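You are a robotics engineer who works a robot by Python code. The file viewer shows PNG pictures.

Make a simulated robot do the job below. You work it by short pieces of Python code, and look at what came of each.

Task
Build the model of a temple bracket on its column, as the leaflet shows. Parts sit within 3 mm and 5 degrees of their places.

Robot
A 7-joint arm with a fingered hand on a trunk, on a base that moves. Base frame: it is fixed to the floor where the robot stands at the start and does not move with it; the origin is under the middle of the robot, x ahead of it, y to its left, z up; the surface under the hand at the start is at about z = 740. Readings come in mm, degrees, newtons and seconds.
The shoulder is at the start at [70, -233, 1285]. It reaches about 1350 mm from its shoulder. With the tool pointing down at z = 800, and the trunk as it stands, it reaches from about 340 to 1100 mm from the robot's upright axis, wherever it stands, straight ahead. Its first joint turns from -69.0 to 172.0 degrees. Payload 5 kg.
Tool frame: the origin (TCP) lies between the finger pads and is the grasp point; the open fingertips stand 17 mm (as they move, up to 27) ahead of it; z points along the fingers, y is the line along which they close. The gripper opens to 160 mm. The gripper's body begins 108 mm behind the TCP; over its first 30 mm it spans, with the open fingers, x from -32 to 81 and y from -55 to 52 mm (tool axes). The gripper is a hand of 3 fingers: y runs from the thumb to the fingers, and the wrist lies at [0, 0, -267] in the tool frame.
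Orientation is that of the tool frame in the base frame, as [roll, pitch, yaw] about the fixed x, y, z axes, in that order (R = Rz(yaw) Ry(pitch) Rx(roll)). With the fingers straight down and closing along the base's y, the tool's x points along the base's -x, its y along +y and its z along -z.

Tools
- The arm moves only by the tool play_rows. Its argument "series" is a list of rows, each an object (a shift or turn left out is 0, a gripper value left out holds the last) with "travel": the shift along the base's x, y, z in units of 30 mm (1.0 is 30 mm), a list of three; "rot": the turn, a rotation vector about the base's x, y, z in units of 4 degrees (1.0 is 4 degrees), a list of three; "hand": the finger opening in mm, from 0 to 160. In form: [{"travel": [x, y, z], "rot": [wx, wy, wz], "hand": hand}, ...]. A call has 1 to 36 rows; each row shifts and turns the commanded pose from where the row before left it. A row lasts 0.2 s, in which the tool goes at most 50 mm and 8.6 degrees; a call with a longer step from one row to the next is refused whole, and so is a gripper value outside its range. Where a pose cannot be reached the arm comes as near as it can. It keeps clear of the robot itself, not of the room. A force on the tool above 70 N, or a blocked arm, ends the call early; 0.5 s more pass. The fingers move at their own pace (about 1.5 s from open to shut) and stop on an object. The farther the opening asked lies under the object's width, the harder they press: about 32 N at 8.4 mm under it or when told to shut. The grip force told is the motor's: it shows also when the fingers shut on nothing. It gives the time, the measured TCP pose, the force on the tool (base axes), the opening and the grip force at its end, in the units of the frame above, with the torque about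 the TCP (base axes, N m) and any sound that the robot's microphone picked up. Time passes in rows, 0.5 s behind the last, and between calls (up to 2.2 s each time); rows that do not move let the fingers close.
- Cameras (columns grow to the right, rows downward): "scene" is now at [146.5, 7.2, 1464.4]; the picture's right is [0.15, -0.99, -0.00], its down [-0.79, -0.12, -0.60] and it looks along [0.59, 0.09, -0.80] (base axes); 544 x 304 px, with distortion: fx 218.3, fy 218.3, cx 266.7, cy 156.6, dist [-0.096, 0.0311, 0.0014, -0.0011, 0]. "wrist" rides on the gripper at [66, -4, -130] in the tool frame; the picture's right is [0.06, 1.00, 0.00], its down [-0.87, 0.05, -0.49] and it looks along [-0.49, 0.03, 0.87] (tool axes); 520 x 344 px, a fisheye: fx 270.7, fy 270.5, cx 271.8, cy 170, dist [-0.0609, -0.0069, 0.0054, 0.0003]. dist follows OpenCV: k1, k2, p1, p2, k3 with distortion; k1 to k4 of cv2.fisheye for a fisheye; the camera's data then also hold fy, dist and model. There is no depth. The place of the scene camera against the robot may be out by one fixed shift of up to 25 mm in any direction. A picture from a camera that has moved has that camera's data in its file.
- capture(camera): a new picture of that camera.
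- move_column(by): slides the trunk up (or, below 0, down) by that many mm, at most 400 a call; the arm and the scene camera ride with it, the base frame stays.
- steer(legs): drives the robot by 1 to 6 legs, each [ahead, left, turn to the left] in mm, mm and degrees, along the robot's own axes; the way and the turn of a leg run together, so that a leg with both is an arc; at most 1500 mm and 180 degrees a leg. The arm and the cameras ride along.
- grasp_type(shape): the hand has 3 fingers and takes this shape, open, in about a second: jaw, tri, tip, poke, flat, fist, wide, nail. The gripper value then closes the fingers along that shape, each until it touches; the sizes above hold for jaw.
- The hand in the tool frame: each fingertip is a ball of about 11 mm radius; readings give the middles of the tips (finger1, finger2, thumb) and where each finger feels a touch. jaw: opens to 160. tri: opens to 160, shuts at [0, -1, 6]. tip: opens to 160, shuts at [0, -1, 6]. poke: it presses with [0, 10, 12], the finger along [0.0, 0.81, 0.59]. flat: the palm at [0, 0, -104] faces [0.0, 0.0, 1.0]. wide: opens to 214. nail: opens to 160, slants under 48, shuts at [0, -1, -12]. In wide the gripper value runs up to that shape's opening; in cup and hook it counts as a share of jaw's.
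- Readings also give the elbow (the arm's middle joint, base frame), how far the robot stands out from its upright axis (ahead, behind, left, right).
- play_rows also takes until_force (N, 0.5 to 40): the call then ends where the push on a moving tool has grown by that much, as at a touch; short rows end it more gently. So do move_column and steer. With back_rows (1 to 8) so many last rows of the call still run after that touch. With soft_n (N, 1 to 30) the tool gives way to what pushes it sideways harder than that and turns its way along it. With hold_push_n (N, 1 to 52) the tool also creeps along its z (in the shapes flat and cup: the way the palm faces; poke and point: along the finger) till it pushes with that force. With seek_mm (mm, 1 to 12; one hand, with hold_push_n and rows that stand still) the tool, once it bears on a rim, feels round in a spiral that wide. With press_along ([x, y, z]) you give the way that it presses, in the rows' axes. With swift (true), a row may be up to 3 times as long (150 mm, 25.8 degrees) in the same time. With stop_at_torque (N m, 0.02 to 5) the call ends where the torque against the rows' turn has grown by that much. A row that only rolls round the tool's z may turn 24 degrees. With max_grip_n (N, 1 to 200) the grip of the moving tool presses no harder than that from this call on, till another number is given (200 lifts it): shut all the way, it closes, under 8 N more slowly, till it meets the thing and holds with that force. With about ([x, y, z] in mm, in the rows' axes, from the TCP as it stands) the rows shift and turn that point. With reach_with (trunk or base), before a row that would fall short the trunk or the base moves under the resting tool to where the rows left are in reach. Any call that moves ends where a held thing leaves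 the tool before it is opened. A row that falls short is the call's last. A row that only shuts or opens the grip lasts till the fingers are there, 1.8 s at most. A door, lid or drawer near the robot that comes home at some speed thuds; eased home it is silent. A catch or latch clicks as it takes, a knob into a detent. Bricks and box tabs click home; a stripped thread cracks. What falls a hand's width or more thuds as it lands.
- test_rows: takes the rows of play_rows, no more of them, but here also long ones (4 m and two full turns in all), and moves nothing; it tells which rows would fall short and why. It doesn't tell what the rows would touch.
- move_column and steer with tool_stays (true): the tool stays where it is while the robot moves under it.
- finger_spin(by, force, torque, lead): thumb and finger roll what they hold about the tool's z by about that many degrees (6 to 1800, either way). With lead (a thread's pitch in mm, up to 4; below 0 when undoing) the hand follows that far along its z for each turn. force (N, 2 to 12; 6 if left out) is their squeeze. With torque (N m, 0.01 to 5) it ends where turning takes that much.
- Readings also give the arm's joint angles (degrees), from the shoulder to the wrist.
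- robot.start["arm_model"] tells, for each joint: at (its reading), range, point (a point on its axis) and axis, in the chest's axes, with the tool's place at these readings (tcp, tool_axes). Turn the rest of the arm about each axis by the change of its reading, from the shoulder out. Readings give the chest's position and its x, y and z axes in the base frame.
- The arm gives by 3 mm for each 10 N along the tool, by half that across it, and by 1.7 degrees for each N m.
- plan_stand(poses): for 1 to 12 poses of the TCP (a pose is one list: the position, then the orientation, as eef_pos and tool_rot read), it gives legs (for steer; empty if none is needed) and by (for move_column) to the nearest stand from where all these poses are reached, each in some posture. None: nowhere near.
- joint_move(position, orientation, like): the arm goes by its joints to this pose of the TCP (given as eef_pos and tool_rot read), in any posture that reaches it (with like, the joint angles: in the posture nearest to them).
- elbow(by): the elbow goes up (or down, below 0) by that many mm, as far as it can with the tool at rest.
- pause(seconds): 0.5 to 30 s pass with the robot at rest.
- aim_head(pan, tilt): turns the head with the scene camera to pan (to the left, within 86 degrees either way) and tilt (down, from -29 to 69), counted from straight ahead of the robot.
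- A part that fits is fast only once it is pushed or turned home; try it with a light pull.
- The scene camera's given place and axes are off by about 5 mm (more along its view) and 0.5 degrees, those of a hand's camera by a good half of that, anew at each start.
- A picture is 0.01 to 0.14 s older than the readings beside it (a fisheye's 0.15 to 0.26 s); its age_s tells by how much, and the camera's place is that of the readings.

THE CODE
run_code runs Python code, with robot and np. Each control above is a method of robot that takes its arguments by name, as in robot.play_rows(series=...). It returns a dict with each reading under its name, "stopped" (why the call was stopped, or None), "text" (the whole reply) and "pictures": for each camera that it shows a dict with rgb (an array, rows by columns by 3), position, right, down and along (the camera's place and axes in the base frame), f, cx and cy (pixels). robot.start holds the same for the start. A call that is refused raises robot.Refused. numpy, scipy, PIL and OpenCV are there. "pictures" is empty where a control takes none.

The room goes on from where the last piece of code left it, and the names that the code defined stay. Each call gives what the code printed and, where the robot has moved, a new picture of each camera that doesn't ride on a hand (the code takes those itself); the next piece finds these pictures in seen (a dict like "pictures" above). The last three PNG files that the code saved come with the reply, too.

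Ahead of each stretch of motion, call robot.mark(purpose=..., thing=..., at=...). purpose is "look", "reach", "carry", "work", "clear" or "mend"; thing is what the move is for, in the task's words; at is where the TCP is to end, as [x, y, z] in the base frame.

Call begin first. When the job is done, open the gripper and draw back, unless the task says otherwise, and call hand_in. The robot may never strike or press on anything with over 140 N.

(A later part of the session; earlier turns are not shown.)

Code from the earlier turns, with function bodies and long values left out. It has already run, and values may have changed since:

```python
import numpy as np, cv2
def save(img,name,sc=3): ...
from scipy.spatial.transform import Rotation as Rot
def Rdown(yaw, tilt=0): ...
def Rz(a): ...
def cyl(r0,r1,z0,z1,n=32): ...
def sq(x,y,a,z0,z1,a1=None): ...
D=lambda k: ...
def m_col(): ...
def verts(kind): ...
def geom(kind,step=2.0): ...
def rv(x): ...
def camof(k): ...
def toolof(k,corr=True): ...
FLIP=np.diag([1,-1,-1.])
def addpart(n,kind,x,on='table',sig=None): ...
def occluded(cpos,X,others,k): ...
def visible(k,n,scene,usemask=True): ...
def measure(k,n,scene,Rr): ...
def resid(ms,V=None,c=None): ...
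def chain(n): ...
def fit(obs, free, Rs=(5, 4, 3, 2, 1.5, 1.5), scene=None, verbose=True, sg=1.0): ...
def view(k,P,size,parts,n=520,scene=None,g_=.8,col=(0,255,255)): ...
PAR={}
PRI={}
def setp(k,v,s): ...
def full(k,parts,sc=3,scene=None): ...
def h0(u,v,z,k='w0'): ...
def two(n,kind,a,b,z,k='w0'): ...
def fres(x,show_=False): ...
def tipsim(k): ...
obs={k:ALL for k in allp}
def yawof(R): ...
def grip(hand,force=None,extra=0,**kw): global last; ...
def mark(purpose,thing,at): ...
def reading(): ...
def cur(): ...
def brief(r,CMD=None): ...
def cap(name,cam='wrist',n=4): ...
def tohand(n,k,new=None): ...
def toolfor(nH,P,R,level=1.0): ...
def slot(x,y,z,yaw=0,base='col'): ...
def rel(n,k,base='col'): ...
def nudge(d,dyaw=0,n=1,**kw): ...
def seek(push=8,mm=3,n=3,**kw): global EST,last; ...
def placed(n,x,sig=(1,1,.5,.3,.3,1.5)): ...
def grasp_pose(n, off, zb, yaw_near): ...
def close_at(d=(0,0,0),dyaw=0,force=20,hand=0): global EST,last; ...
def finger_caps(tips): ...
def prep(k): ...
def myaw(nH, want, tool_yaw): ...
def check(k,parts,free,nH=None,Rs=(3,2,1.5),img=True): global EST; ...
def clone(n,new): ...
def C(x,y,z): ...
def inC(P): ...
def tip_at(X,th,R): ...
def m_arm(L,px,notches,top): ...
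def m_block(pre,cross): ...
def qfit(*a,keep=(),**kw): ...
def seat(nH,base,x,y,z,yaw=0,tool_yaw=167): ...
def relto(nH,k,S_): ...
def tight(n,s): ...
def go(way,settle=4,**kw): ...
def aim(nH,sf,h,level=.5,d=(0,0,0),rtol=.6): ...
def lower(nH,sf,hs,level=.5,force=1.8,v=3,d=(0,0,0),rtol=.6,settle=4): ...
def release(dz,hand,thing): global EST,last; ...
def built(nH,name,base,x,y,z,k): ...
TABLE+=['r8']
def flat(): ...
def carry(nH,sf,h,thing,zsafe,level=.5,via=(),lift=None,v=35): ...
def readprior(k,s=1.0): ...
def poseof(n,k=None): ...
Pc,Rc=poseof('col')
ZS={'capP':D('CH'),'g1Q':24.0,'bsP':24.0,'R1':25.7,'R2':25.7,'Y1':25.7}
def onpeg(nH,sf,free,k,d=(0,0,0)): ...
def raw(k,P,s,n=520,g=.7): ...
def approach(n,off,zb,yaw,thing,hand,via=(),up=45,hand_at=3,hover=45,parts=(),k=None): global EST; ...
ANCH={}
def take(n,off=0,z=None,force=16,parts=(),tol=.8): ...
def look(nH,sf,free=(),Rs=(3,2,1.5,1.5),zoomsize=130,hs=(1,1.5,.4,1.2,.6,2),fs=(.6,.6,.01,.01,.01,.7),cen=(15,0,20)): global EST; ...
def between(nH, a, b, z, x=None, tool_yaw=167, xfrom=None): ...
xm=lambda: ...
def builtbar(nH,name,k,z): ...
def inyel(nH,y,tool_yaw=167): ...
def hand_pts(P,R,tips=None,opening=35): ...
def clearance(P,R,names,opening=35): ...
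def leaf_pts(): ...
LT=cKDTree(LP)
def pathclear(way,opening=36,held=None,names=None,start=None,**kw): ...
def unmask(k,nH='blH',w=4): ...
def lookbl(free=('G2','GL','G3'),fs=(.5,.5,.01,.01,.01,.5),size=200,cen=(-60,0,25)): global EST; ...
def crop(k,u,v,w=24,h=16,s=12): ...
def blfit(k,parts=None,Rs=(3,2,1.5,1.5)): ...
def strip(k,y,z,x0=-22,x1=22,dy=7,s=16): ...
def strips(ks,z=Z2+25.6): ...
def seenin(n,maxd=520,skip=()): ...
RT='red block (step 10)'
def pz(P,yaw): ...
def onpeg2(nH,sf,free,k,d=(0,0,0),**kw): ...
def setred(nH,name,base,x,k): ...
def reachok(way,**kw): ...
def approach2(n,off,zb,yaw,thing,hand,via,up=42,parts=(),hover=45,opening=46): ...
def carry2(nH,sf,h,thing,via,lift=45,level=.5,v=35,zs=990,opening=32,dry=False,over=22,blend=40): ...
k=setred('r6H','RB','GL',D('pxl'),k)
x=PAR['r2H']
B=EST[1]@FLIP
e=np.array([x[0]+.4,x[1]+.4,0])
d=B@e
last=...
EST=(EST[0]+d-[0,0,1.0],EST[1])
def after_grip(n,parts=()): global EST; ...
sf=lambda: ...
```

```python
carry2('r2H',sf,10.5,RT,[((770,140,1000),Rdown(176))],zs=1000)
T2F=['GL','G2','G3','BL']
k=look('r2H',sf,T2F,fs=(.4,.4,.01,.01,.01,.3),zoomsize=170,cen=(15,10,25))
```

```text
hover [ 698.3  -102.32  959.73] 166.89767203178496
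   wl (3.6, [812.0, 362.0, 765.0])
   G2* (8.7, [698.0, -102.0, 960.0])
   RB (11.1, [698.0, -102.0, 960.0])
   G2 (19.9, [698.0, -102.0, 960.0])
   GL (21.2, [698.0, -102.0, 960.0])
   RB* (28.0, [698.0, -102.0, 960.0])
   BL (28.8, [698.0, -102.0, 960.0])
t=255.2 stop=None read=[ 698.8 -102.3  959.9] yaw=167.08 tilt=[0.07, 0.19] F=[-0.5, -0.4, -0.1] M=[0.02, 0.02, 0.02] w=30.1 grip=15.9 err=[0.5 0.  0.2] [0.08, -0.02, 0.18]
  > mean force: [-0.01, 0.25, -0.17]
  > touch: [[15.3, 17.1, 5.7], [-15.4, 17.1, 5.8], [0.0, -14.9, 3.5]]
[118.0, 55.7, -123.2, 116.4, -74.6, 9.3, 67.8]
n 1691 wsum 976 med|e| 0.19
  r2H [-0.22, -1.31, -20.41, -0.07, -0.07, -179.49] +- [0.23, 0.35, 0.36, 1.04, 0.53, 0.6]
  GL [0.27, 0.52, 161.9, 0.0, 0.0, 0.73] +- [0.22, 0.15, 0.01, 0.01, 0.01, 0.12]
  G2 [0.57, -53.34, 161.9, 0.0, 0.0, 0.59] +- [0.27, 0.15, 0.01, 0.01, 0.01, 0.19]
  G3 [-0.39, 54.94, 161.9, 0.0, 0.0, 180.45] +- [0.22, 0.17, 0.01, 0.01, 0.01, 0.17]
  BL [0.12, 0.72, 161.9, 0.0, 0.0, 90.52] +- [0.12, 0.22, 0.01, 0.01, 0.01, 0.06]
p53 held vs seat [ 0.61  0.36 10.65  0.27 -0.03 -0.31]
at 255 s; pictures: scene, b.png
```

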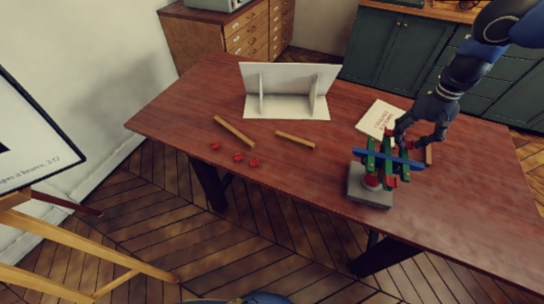

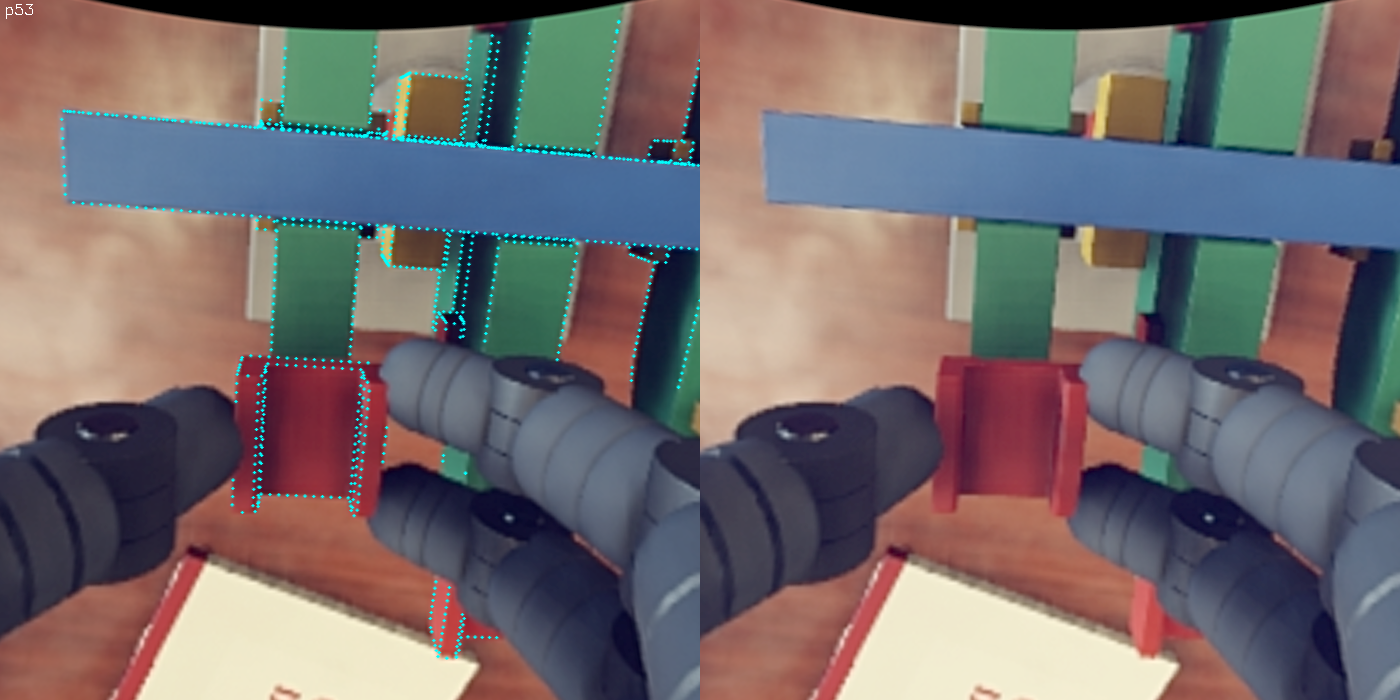

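```python
k=onpeg2('r2H',sf,T2F,k,d=(.4,.1,0),zoomsize=150,cen=(15,10,25))
```

```text
t=256.9 stop=None read=[ 698.5 -101.8  953.4] yaw=167.10 tilt=[0.08, 0.19] F=[0.5, 1.4, -0.3] M=[0.03, 0.02, -0.03] w=30.1 grip=16.2 err=[-0.1  0.7  0.9] [0.0, 0.01, 0.06]
  > mean force: [0.03, 0.25, -0.13]
  > touch: [[15.3, 16.9, 5.8], [-15.4, 17.3, 6.2], [0.0, -15.5, 4.3]]
n 1665 wsum 987 med|e| 0.20
  r2H [-0.21, -1.31, -20.41, -0.08, -0.06, -179.52] +- [0.23, 0.35, 0.36, 1.04, 0.53, 0.6]
  GL [0.27, 0.57, 161.95, -0.09, 0.0, 0.75] +- [0.2, 0.2, 0.34, 0.36, 0.33, 0.15]
  G2 [0.5, -53.29, 161.88, -0.07, -0.1, 0.41] +- [0.23, 0.2, 0.38, 0.42, 0.5, 0.19]
  G3 [-0.37, 55.06, 162.06, 0.51, 0.07, 180.46] +- [0.22, 0.22, 0.32, 0.36, 0.36, 0.24]
  BL [0.14, 0.88, 161.83, -0.03, -0.07, 90.51] +- [0.13, 0.22, 0.32, 0.29, 0.27, 0.06]
p54 held vs seat [ 0.41  0.1   4.8   0.28 -0.06 -0.14]
at 257 s; pictures: scene, b.png
```

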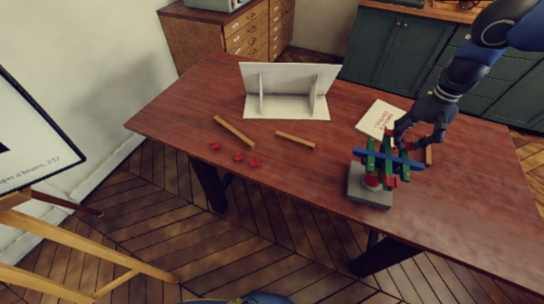

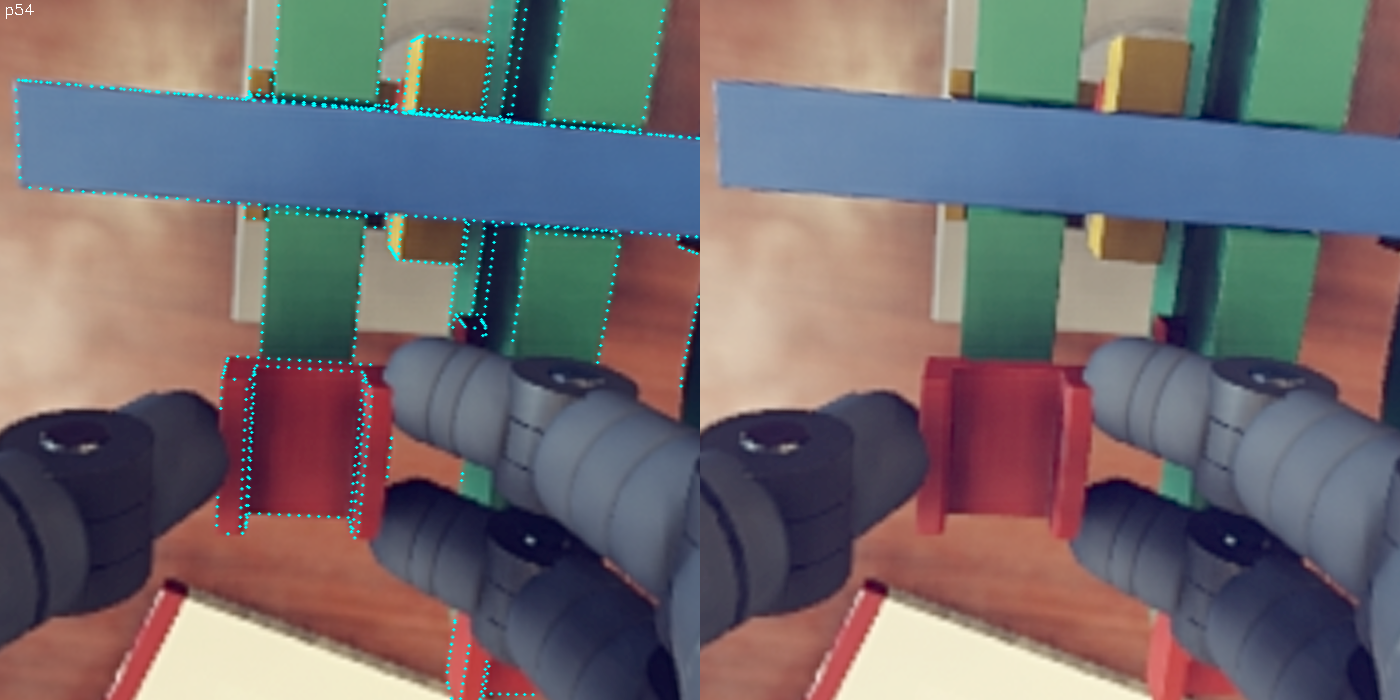

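```python
def setred(nH,name,base,x,k,hand=44,cen=(10,0,25)):
    e=relto(nH,k,sf()); flat(); P,R=cur()
    r=go([(P-[0,0,e[2]-.7],R)],v=1.6,blend=.1,ease=False,settle=2,until_force=1.7)
    k=look(nH,sf,T2F,fs=(.3,.3,.4,.5,.6,.3),zoomsize=150,cen=cen); e=relto(nH,k,sf()); tilt=abs(PAR[base][4]); flat()
    if e[2]>2.0 or tilt>.6: print('NOT SEATED',e,tilt); return k
    built(nH,name,base,x,0,25.7,k); ZS[name]=25.7
    release(0,hand,RT)
    kk=look(None,None,[name],fs=None,zoomsize=150,cen=cen); print(name,rel(name,None)); flat(); return kk
k=setred('r2H','RC','G2',D('px'),k)
```

```text
t=258.1 stop=None read=[ 699.4 -101.5  948.2] yaw=167.09 tilt=[0.07, 0.18] F=[0.1, 0.1, -0.2] M=[0.01, 0.02, -0.01] w=29.7 grip=16.5 err=[ 0.9  1.1 -1.2] [-0.02, 0.02, 0.05]
  > mean force: [0.29, -0.27, 0.19]
  > touch: [[14.9, 16.0, 6.0], [-14.9, 16.7, 5.9], [0.4, -15.6, 4.1]]
n 1628 wsum 954 med|e| 0.19
  r2H [-0.25, -1.28, -20.41, -0.07, -0.07, -179.57] +- [0.23, 0.34, 0.36, 1.03, 0.53, 0.6]
  GL [0.18, 0.63, 161.9, -0.1, -0.03, 0.71] +- [0.18, 0.19, 0.33, 0.34, 0.29, 0.14]
  G2 [0.51, -53.2, 161.89, -0.11, 0.02, 0.47] +- [0.22, 0.2, 0.38, 0.42, 0.49, 0.19]
  G3 [-0.37, 55.15, 162.03, 0.5, 0.07, 180.44] +- [0.21, 0.22, 0.32, 0.36, 0.36, 0.24]
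  BL [0.16, 0.97, 161.84, -0.02, 0.04, 90.52] +- [0.13, 0.22, 0.32, 0.28, 0.26, 0.06]
p55 held vs seat [ 0.84  0.43 -0.15  0.29 -0.03 -0.26]
t=259.3 stop=None read=[ 699.4 -101.5  948.1] yaw=167.09 tilt=[0.08, 0.17] F=[-0.1, -0.3, 0.0] M=[-0.01, -0.02, 0.0] w=44.5 grip=0.1
  > mean force: [-0.05, 0.05, 0.57]
  tips [[14.6, 32.1, 5.6], [-14.3, 32.8, 5.9], [-0.1, -34.1, 4.0]]
n 1718 wsum 1010 med|e| 0.21
  RC [54.31, 0.08, 25.52, -0.12, -0.3, 359.62] +- [0.37, 0.4, 0.61, 1.24, 0.92, 0.52]
RC [ 54.81 -52.67 187.42  -0.12  -0.3    0.09]
at 259 s; pictures: scene, b.png
```

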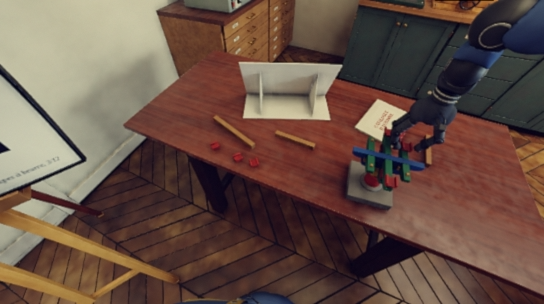

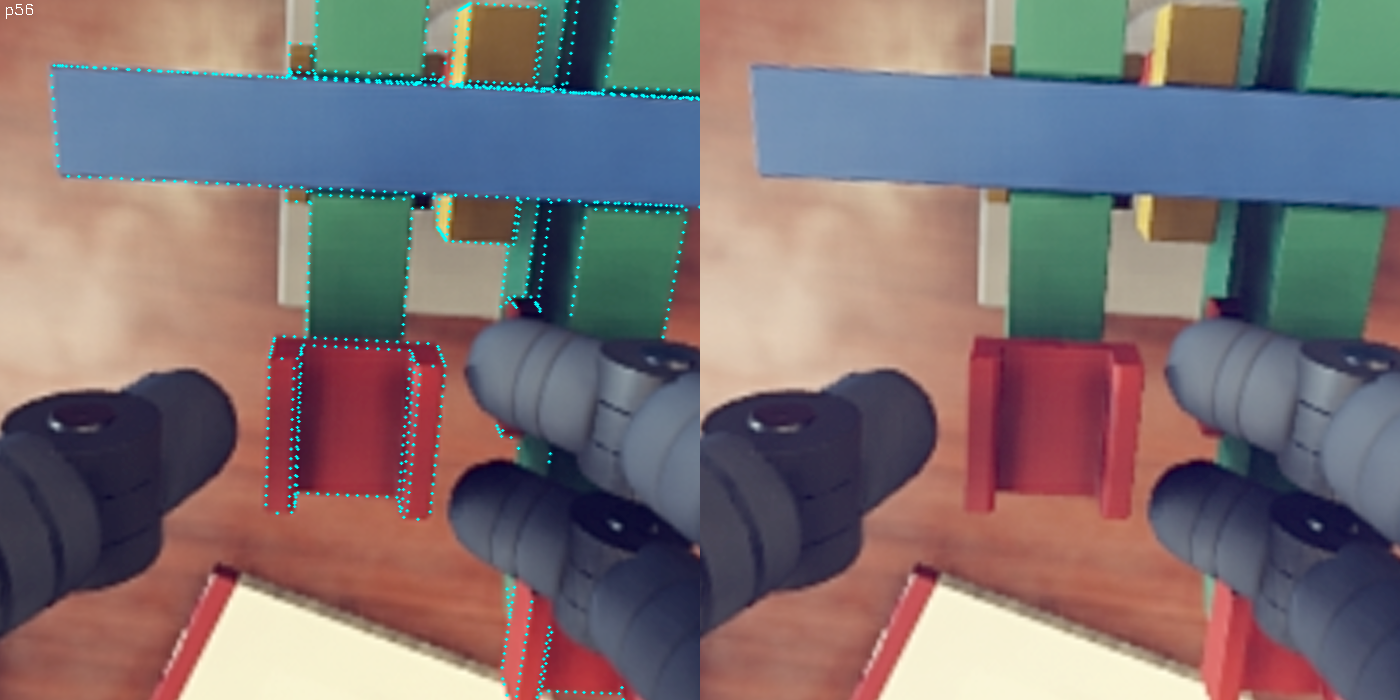

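```python
for n in ('r3','r4','r5'):
    G=grasp_pose(n,0,15.7,167); print(n,np.round(G[0],1),round(yawof(G[1]),1),clearance(*G,[m for m in TABLE if m!=n],opening=44))
for n,off,yw in (('wl',-8,233),('ws1',-8,250),('ws2',-8,161)):
    G=grasp_pose(n,off,18,yw); print(n,np.round(G[0],1),round(yawof(G[1]),1),clearance(*G,[m for m in TABLE if m!=n],opening=34))
    H=hand_pts(*G,opening=34); print('   leaf',round(float((LT.query(np.array([h[0] for h in H]))[0]-np.array([h[1] for h in H])).min()),1))
```

```text
r3 [717.9 408.6 762. ] 200.9 {'r4': 2.5, 'wl': 65.5, 'r5': 105.8, 'ws1': 118.5}
r4 [736.6 476.6 762. ] 123.9 {'r3': 18.2, 'wl': 31.5, 'r5': 34.2, 'ws1': 167.8}
r5 [788.8 586.2 762. ] 124.8 {'r4': 45.0, 'wl': 56.0, 'r3': 108.7, 'ws1': 241.9}
wl [876.3 520.6 764.3] 232.7 {'r5': 29.0, 'r4': 82.4, 'r3': 137.3, 'ws1': 141.7}
   leaf 60.4
ws1 [853.1 242.5 764.3] 249.5 {'r3': 123.7, 'wl': 128.5, 'r4': 175.3, 'col': 192.7}
   leaf 89.3
ws2 [ 854.4 -335.1  764.3] 161.0 {'col': 184.6, 'ws1': 416.6, 'r3': 658.9, 'wl': 671.7}
   leaf 364.2
at 259 s; pictures: none, as the robot has not moved
```

```python
approach2('r4',0,15.7,167,RT,44,via=[((712,130,995),Rdown(152)),((735,455,865),Rdown(125))],parts=['ws1','wl','r3','r5'],opening=44,up=45)
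```

```text
r4 (5.5, [737.0, 477.0, 766.0])
   RC (6.1, [699.0, -102.0, 952.0])
   RB (6.6, [699.0, -102.0, 952.0])
   GL (11.7, [699.0, -102.0, 952.0])
   r3 (18.2, [737.0, 477.0, 762.0])
   G2 (18.6, [699.0, -102.0, 952.0])
   BL (25.0, [699.0, -102.0, 952.0])
grasp [736.6  476.55 761.96] 123.8901284559843
t=264.0 stop=None read=[734.8 478.5 761.5] yaw=123.66 tilt=[-0.11, -0.24] F=[0.3, 1.1, 0.3] M=[-0.02, 0.0, -0.02] w=45.1 grip=0.0 err=[-1.8  1.9 -0.5] [-0.24, 0.11, -0.23]
  > mean force: [-0.25, 0.14, -0.5]
n 816 wsum 465 med|e| 0.20
  r4 [736.42, 476.15, 0.0, 0.0, 0.0, 123.72] +- [0.16, 0.17, 0.01, 0.01, 0.01, 0.53]
  pic_r4a [0.83, -0.33, -0.63, -0.05, -0.03, 0.08] +- [0.2, 0.23, 0.17, 0.05, 0.06, 0.05]
in hand [ -2.15  -0.52 -20.27  -0.24  -0.23   0.01]
[92.8, -1.8, -114.4, 89.6, -65.8, 2.8, 145.1]
at 264 s; pictures: scene, a.png
```

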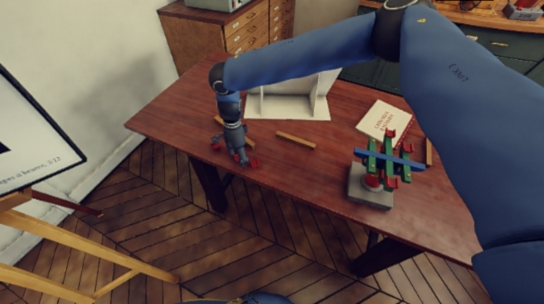

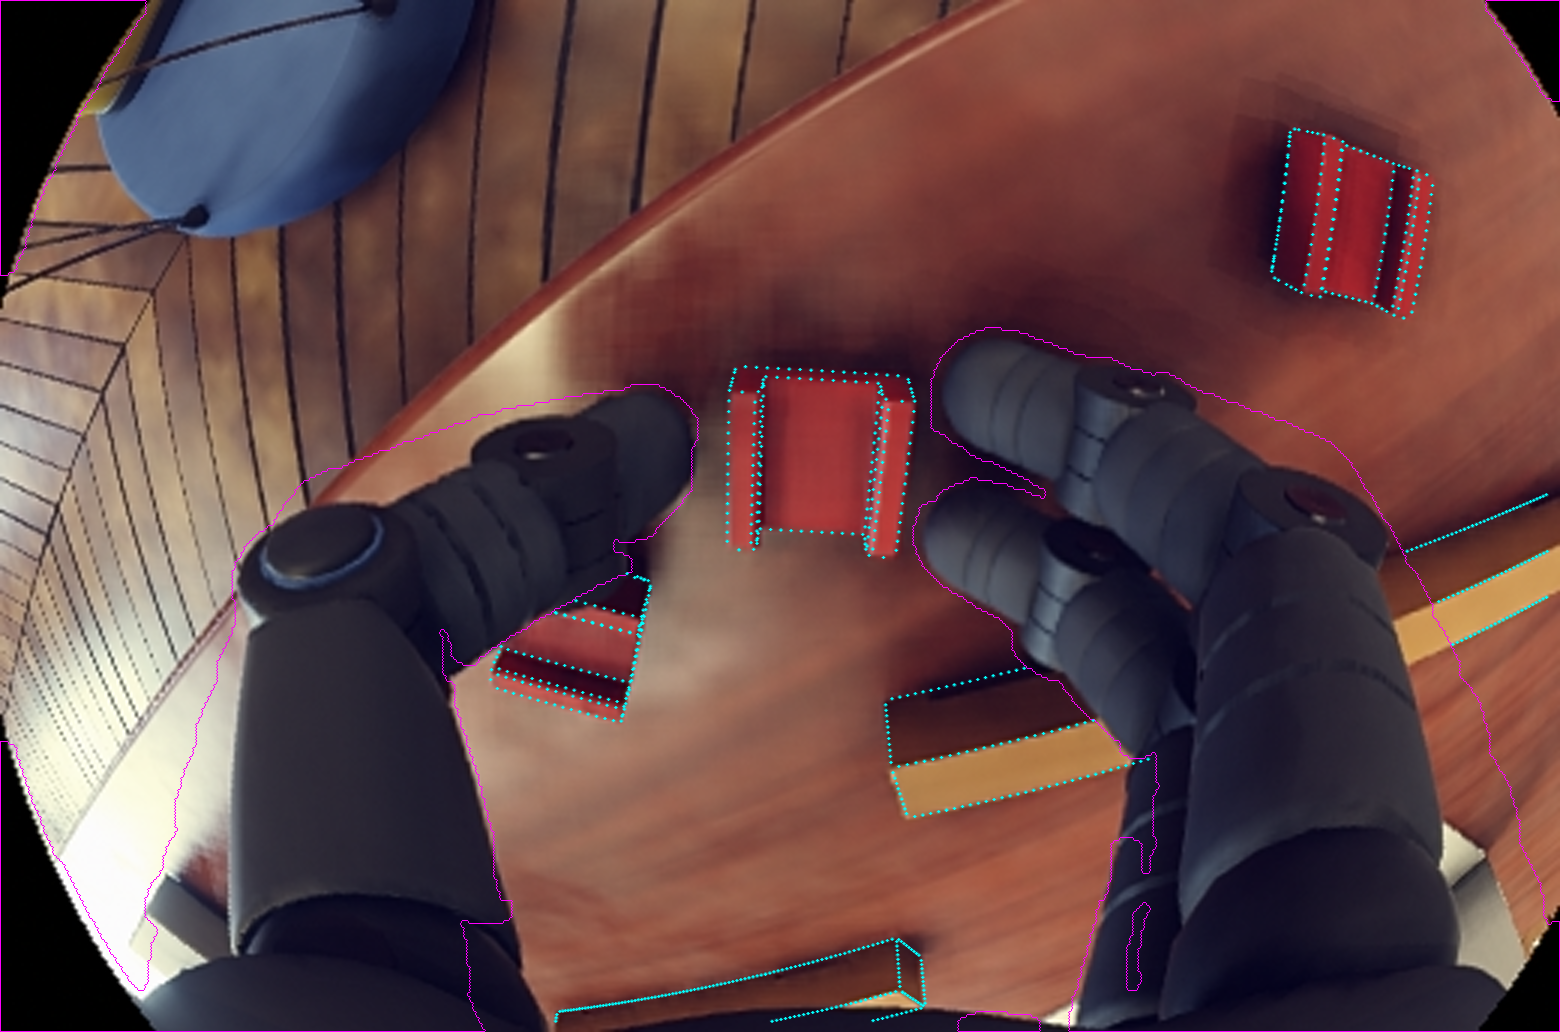

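```python
def takered(n,parts=()):
    x=PAR[n+'H']; off=-.5 if x[0]<-1.5 else 0     # small moves outward overshoot a little
    take(n,off=off,z=-20.8,force=16,parts=parts); x=PAR[n+'H']
    assert len(last['touch'])==3 and abs(x[0])<1.8 and abs((x[5]%180+90)%180-90)<3
    TABLE.remove(n)
takered('r4',['wl','r3','r5'])
sf=lambda: seat('r4H','G2',-D('px'),0,25.7)
carry2('r4H',sf,10.5,RT,[((680,200,995),Rdown(150))],zs=998)
k=look('r4H',sf,T2F,fs=(.4,.4,.01,.01,.01,.3),zoomsize=170,cen=(-10,10,25))
```

```text
t=265.5 stop=None read=[735.8 476.3 762.6] yaw=123.72 tilt=[-0.09, -0.25] F=[0.5, -0.3, 0.1] M=[0.02, -0.03, -0.03] w=29.3 grip=15.6
  > touch: [[14.7, 14.2, 6.4], [-14.8, 15.3, 6.2], [1.0, -17.4, 5.0]]
  tips [[14.7, 23.5, 6.2], [-14.9, 23.0, 6.5], [0.0, -25.8, 3.9]]
n 607 wsum 324 med|e| 0.17
  r4H [0.11, 0.76, -21.08, -0.58, -0.3, 0.27] +- [0.28, 0.42, 0.55, 1.26, 0.45, 0.67]
bottom over table 0.12
anchor [-21.15  -0.2   -0.25]
hover [593.33 -77.36 959.83] 167.46168743708958
   G2* (8.7, [593.0, -77.0, 960.0])
   RA (9.8, [593.0, -77.0, 960.0])
   G2 (18.7, [593.0, -77.0, 960.0])
   GL (20.0, [593.0, -77.0, 960.0])
   r3 (20.7, [736.0, 476.0, 766.0])
   r3* (24.2, [736.0, 476.0, 766.0])
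   RA* (27.2, [593.0, -77.0, 960.0])
t=270.8 stop=None read=[593.2 -78.4 960.9] yaw=167.88 tilt=[-0.07, -0.32] F=[0.3, -0.2, -0.3] M=[-0.02, 0.0, 0.01] w=29.2 grip=15.9 err=[-0.1 -1.1  1.1] [-0.0, 0.15, 0.42]
  > mean force: [0.27, 0.0, -0.09]
  > touch: [[15.3, 14.6, 6.0], [-15.2, 14.9, 5.7], [-0.2, -17.2, 3.5]]
[120.6, 60.3, -123.3, 131.3, -76.3, 6.6, 77.0]
n 1815 wsum 834 med|e| 0.22
  r4H [-0.14, 0.33, -21.2, -0.03, -0.36, -0.1] +- [0.23, 0.35, 0.36, 1.05, 0.54, 0.64]
  GL [0.33, 0.83, 161.9, 0.0, 0.0, 0.47] +- [0.17, 0.16, 0.01, 0.01, 0.01, 0.07]
  G2 [0.52, -53.26, 161.9, 0.0, 0.0, 0.59] +- [0.24, 0.17, 0.01, 0.01, 0.01, 0.12]
  G3 [-0.46, 55.1, 161.9, 0.0, 0.0, 180.47] +- [0.26, 0.31, 0.01, 0.01, 0.01, 0.25]
  BL [0.2, 0.97, 161.9, 0.0, 0.0, 90.57] +- [0.25, 0.4, 0.01, 0.01, 0.01, 0.19]
p57 held vs seat [ 0.14  0.13 11.58 -0.19  0.39 -0.14]
at 271 s; pictures: scene, b.png
```

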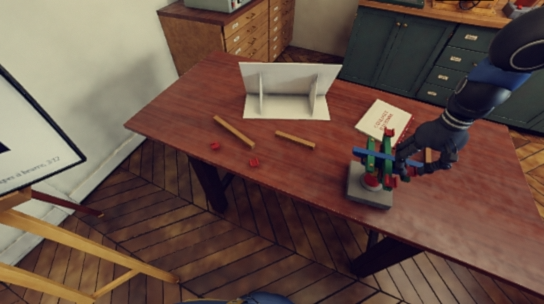

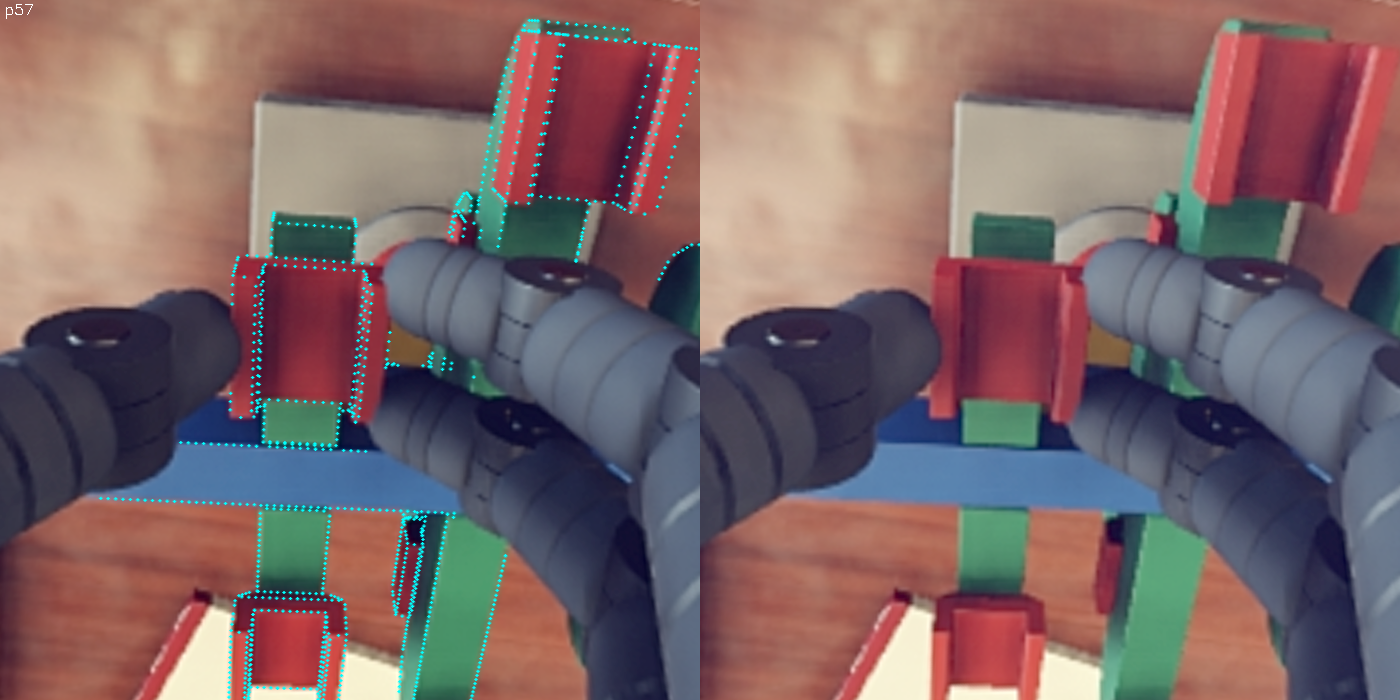

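```python
def finish_red(nH,name,base,x,k,d=(.2,.1,0),cen=(0,10,25)):
    k=onpeg2(nH,sf,T2F,k,d=d,zoomsize=150,cen=cen); e=relto(nH,k,sf())
    ok=(not last['stopped']) and last['mean force'][2]<.55 and e[2]<5.3 and abs(PAR[base][4])<.45
    if not ok: print('CHECK',e,last['mean force']); return k
    return setred(nH,name,base,x,k,cen=cen)
k=finish_red('r4H','RD','G2',-D('px'),k)
```

```text
t=272.6 stop=None read=[594.7 -78.1 953.9] yaw=167.81 tilt=[-0.06, -0.35] F=[-0.3, 0.5, 0.2] M=[0.01, -0.02, -0.02] w=29.2 grip=15.6 err=[ 1.5 -0.2  0.6] [-0.06, 0.01, -0.01]
  > mean force: [-0.22, -0.37, 0.23]
  > touch: [[14.7, 15.2, 6.3], [-14.7, 14.1, 5.9], [0.1, -16.7, 4.3]]
n 1677 wsum 820 med|e| 0.19
  r4H [-0.09, 0.35, -21.22, -0.03, -0.39, 0.18] +- [0.22, 0.35, 0.36, 1.04, 0.54, 0.61]
  GL [0.21, 0.74, 161.68, -0.34, -0.05, 0.52] +- [0.18, 0.18, 0.28, 0.24, 0.16, 0.08]
  G2 [0.74, -53.29, 162.06, 0.09, 0.72, 0.65] +- [0.25, 0.21, 0.3, 0.35, 0.32, 0.13]
  G3 [-0.44, 55.07, 161.89, 0.07, 0.03, 180.5] +- [0.25, 0.27, 0.37, 0.47, 0.39, 0.26]
  BL [0.24, 0.97, 161.93, -0.12, 0.25, 90.64] +- [0.26, 0.3, 0.34, 0.34, 0.46, 0.25]
p58 held vs seat [ 0.6   0.31  3.16 -0.23  0.39  0.02]
CHECK [ 0.6   0.31  3.16 -0.23  0.39  0.02] [-0.22, -0.37, 0.23]
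at 273 s; pictures: scene, b.png
```

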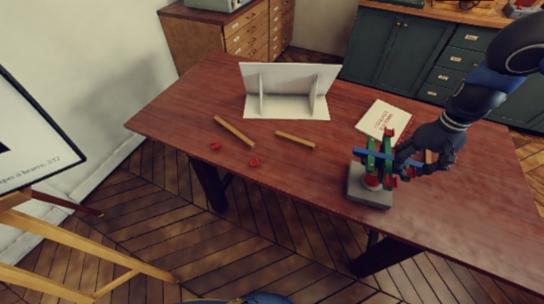

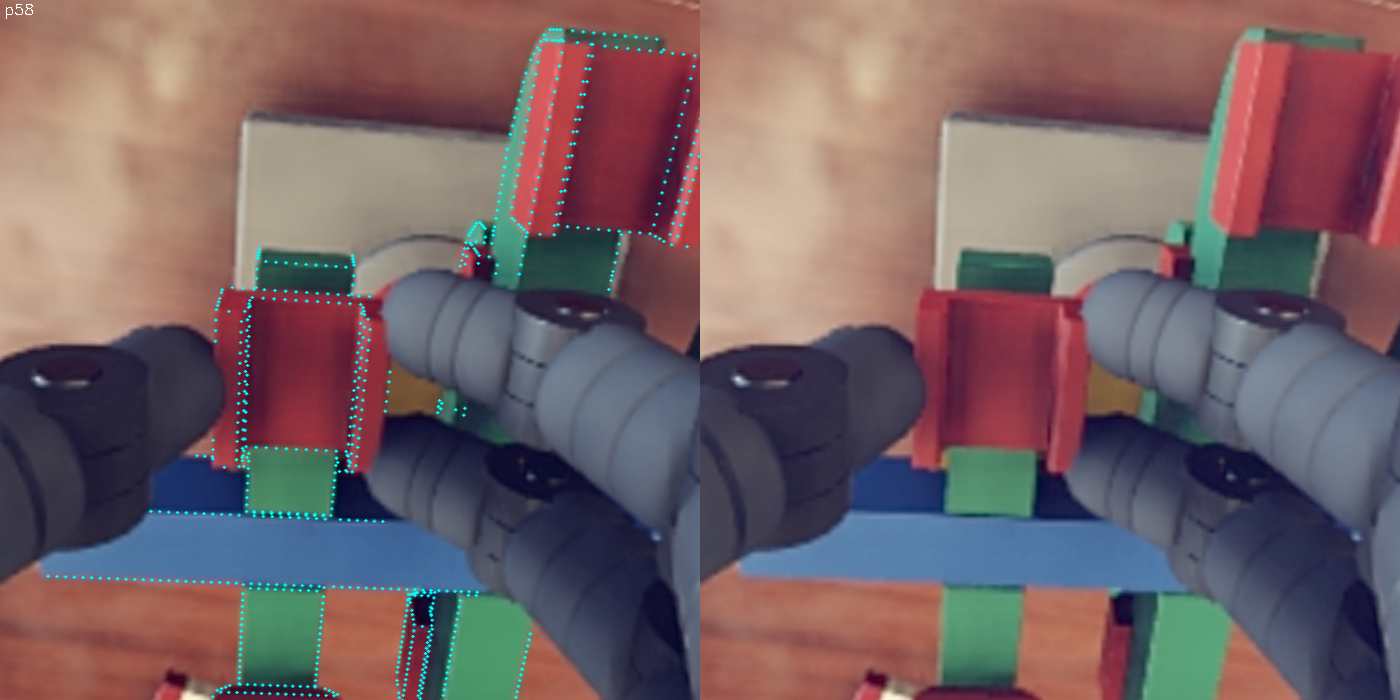

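```python
def setred(nH,name,base,x,k,hand=44,cen=(10,0,25),d=(0,0)):
    flat(); e=relto(nH,k,sf()); P,R=cur()
    r=go([(P+Rc@[d[0],d[1],-(e[2]-.8)],R)],v=1.6,blend=.1,ease=False,settle=2,until_force=1.7)
    k=look(nH,sf,T2F,fs=(.3,.3,.4,.5,.6,.3),zoomsize=150,cen=cen); tilt=PAR[base][4]*np.sign(x); flat(); e=relto(nH,k,sf())
    if e[2]>2.0 or tilt>.7: print('NOT SEATED',e,tilt); return k
    built(nH,name,base,x,0,25.7,k); ZS[name]=25.7
    release(0,hand,RT)
    kk=look(None,None,[name],fs=None,zoomsize=150,cen=cen); print(name,rel(name,None)); flat(); return kk
k=setred('r4H','RD','G2',-D('px'),k,cen=(0,10,25),d=(-.4,-.2))
```

```text
t=273.8 stop=None read=[594.3 -78.6 951.3] yaw=167.85 tilt=[-0.01, -0.33] F=[0.6, 0.7, 0.3] M=[0.01, -0.03, 0.0] w=29.2 grip=16.1 err=[ 0.5 -0.5  1. ] [0.01, 0.0, 0.09]
  > mean force: [-0.05, -0.24, -0.3]
  > touch: [[15.3, 14.9, 5.6], [-14.9, 14.5, 5.2], [0.2, -16.7, 4.5]]
n 1691 wsum 843 med|e| 0.21
  r4H [-0.13, 0.27, -21.22, -0.16, -0.36, 0.19] +- [0.23, 0.35, 0.36, 1.04, 0.53, 0.64]
  GL [0.2, 0.67, 161.8, -0.29, -0.07, 0.62] +- [0.17, 0.19, 0.28, 0.25, 0.15, 0.08]
  G2 [0.93, -53.27, 161.99, -0.04, 0.5, 0.7] +- [0.24, 0.21, 0.3, 0.35, 0.29, 0.14]
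  G3 [-0.51, 55.03, 161.82, 0.08, -0.3, 180.54] +- [0.26, 0.27, 0.37, 0.47, 0.39, 0.26]
  BL [0.25, 0.95, 161.88, -0.1, 0.04, 90.71] +- [0.26, 0.29, 0.33, 0.34, 0.45, 0.25]
p59 held vs seat [ 0.35  0.34  0.64 -0.1   0.31  0.01]
t=275.0 stop=None read=[594.3 -78.5 951.3] yaw=167.85 tilt=[-0.01, -0.33] F=[0.3, 0.0, 0.1] M=[0.01, -0.01, 0.03] w=44.3 grip=0.0
  > mean force: [-0.1, 0.27, -0.04]
  tips [[15.4, 31.1, 6.1], [-15.3, 32.2, 5.6], [0.2, -34.3, 4.3]]
n 1920 wsum 943 med|e| 0.22
  RD [-53.46, 0.11, 25.78, -0.22, 0.5, 179.91] +- [0.4, 0.41, 0.65, 1.29, 1.01, 0.56]
RD [ -52.53  -53.82  187.68   -0.22    0.5  -179.39]
at 275 s; pictures: scene, b.png
```

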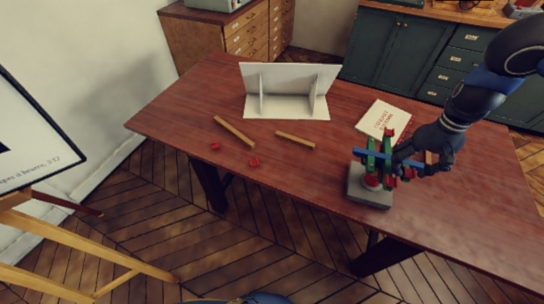

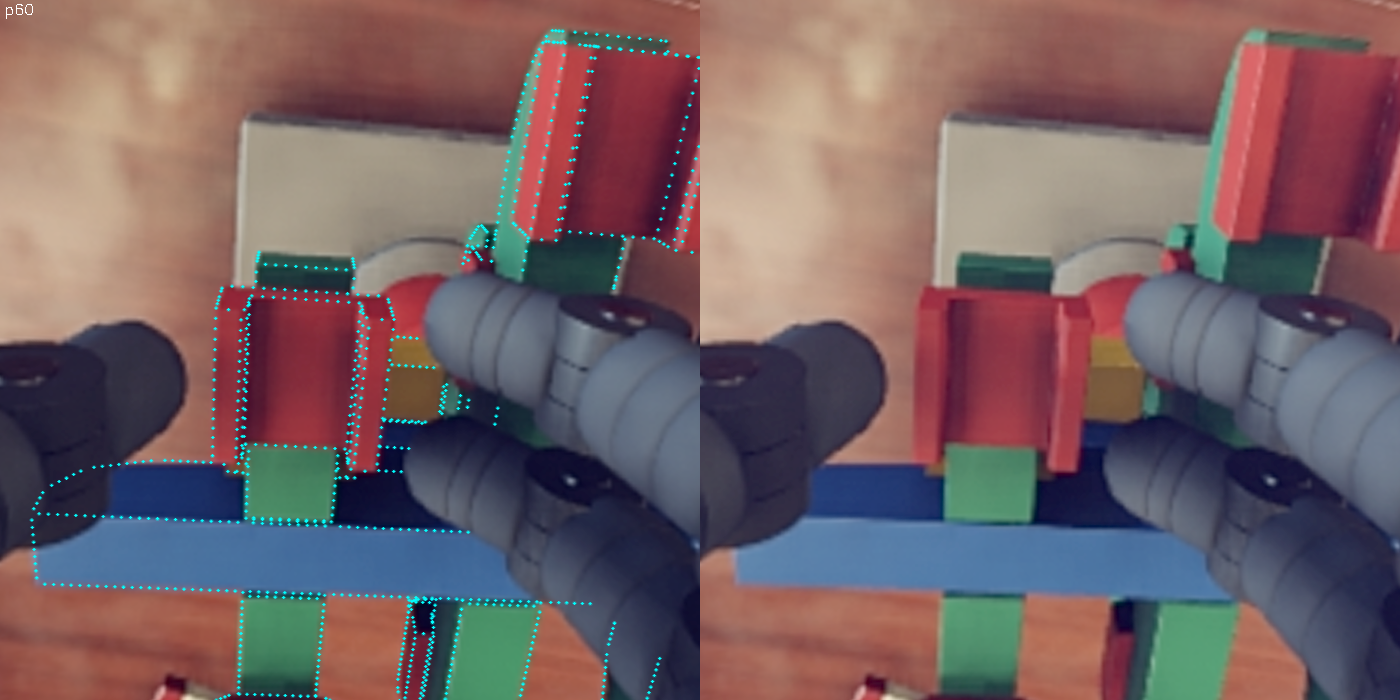

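```python
approach2('r3',0,15.7,167,RT,44,via=[((650,150,995),Rdown(183)),((714,390,865),Rdown(200))],parts=['ws1','wl','r5'],opening=44,up=45)
```

```text
RD (5.0, [594.0, -78.0, 955.0])
   r3 (5.5, [718.0, 409.0, 766.0])
   RA (7.6, [594.0, -78.0, 955.0])
   GL (12.9, [594.0, -78.0, 955.0])
   G2 (19.7, [594.0, -78.0, 955.0])
   BL (25.1, [594.0, -78.0, 955.0])
   R2 (28.8, [594.0, -78.0, 955.0])
grasp [717.9  408.65 761.96] 200.8801393853205
t=279.3 stop=None read=[716.7 407.6 761.2] yaw=200.80 tilt=[-0.14, 0.13] F=[-0.3, -0.2, -0.5] M=[0.04, -0.01, 0.01] w=44.4 grip=0.0 err=[-1.2 -1.1 -0.7] [0.13, 0.14, -0.08]
  > mean force: [-0.04, 0.1, -0.4]
n 661 wsum 373 med|e| 0.12
  r3 [717.7, 408.6, 0.0, 0.0, 0.0, 21.17] +- [0.29, 0.22, 0.01, 0.01, 0.01, 0.52]
  pic_r3a [0.3, -0.36, 0.59, 0.01, 0.04, -0.01] +- [0.38, 0.34, 0.34, 0.06, 0.07, 0.06]
in hand [  -1.81   -0.67  -21.33    0.16    0.1  -179.62]
[96.4, 3.7, -119.4, 98.4, -60.6, 2.1, 70.2]
at 279 s; pictures: scene, a.png
```

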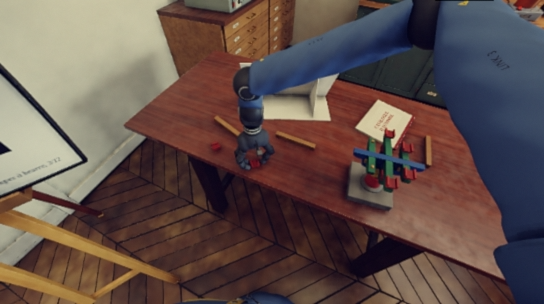

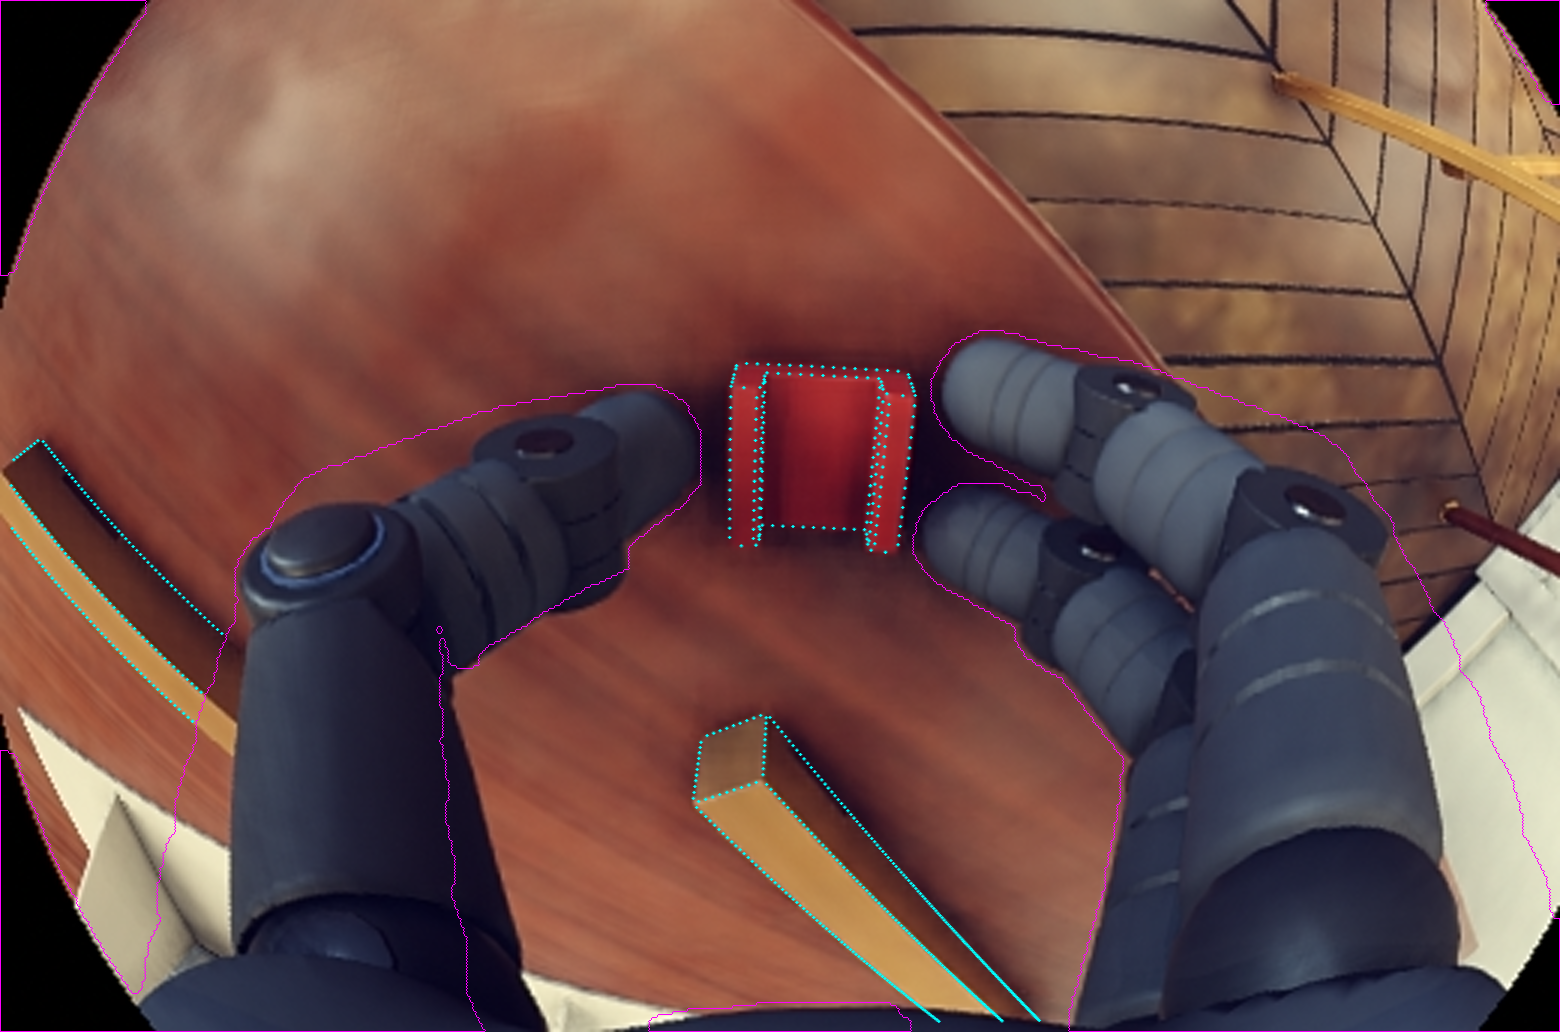

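```python
takered('r3',['wl','ws1'])
sf=lambda: seat('r3H','G3',D('px'),0,25.7)
print('seat in column frame',inC(sf()[0])); assert inC(sf()[0])[0]<0
carry2('r3H',sf,10.5,RT,[((660,200,985),Rdown(180))],zs=992)
k=look('r3H',sf,T2F,fs=(.4,.4,.01,.01,.01,.3),zoomsize=170,cen=(-10,-10,25))
```

```text
t=280.9 stop=None read=[718.  408.5 761.1] yaw=200.78 tilt=[-0.12, 0.06] F=[0.6, 0.5, -0.7] M=[-0.01, -0.01, 0.0] w=29.0 grip=15.3
  > touch: [[15.2, 15.4, 5.8], [-15.1, 15.1, 5.5], [-0.4, -16.9, 4.2]]
  tips [[15.3, 23.2, 6.1], [-14.9, 23.9, 5.9], [0.0, -25.9, 3.8]]
n 654 wsum 367 med|e| 0.12
  r3H [0.3, 0.77, -20.83, -0.02, 0.13, -179.29] +- [0.28, 0.42, 0.59, 1.27, 0.48, 0.72]
bottom over table 0.44
anchor [-21.09   0.17   0.09]
seat in column frame [-54.55  54.52 187.6 ]
hover [616.44  28.21 959.59] 167.09757605991868
   G3* (8.7, [616.0, 28.0, 960.0])
   G3 (18.5, [616.0, 28.0, 960.0])
   GL (20.7, [616.0, 28.0, 960.0])
   RA (22.1, [616.0, 28.0, 960.0])
   RA* (27.2, [616.0, 28.0, 960.0])
   BL (28.2, [616.0, 28.0, 960.0])
   BL* (33.2, [616.0, 28.0, 960.0])
t=285.2 stop=None read=[618.5  26.4 960. ] yaw=167.20 tilt=[-0.21, 0.12] F=[0.0, 0.3, -0.6] M=[0.01, -0.02, 0.01] w=28.9 grip=15.5 err=[ 2.1 -1.8  0.4] [0.12, 0.14, 0.11]
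  > mean force: [0.2, -0.23, -0.16]
  > touch: [[15.4, 15.0, 5.6], [-14.6, 14.4, 6.0], [-0.5, -17.3, 3.2]]
[116.2, 48.4, -118.7, 130.5, -72.6, 7.5, 89.0]
n 1899 wsum 887 med|e| 0.22
  r3H [0.07, 0.88, -21.0, 0.2, 0.13, -179.77] +- [0.23, 0.36, 0.37, 1.06, 0.54, 0.65]
  GL [0.3, 0.38, 161.9, 0.0, 0.0, 0.75] +- [0.17, 0.17, 0.01, 0.01, 0.01, 0.06]
  G2 [1.22, -53.52, 161.9, 0.0, 0.0, 0.84] +- [0.21, 0.25, 0.01, 0.01, 0.01, 0.23]
  G3 [-0.66, 54.8, 161.9, 0.0, 0.0, 180.66] +- [0.24, 0.18, 0.01, 0.01, 0.01, 0.12]
  BL [0.27, 0.93, 161.9, 0.0, 0.0, 90.79] +- [0.21, 0.37, 0.01, 0.01, 0.01, 0.16]
p61 held vs seat [ 2.37 -0.34 10.96 -0.17  0.09 -0.59]
at 285 s; pictures: scene, b.png
```

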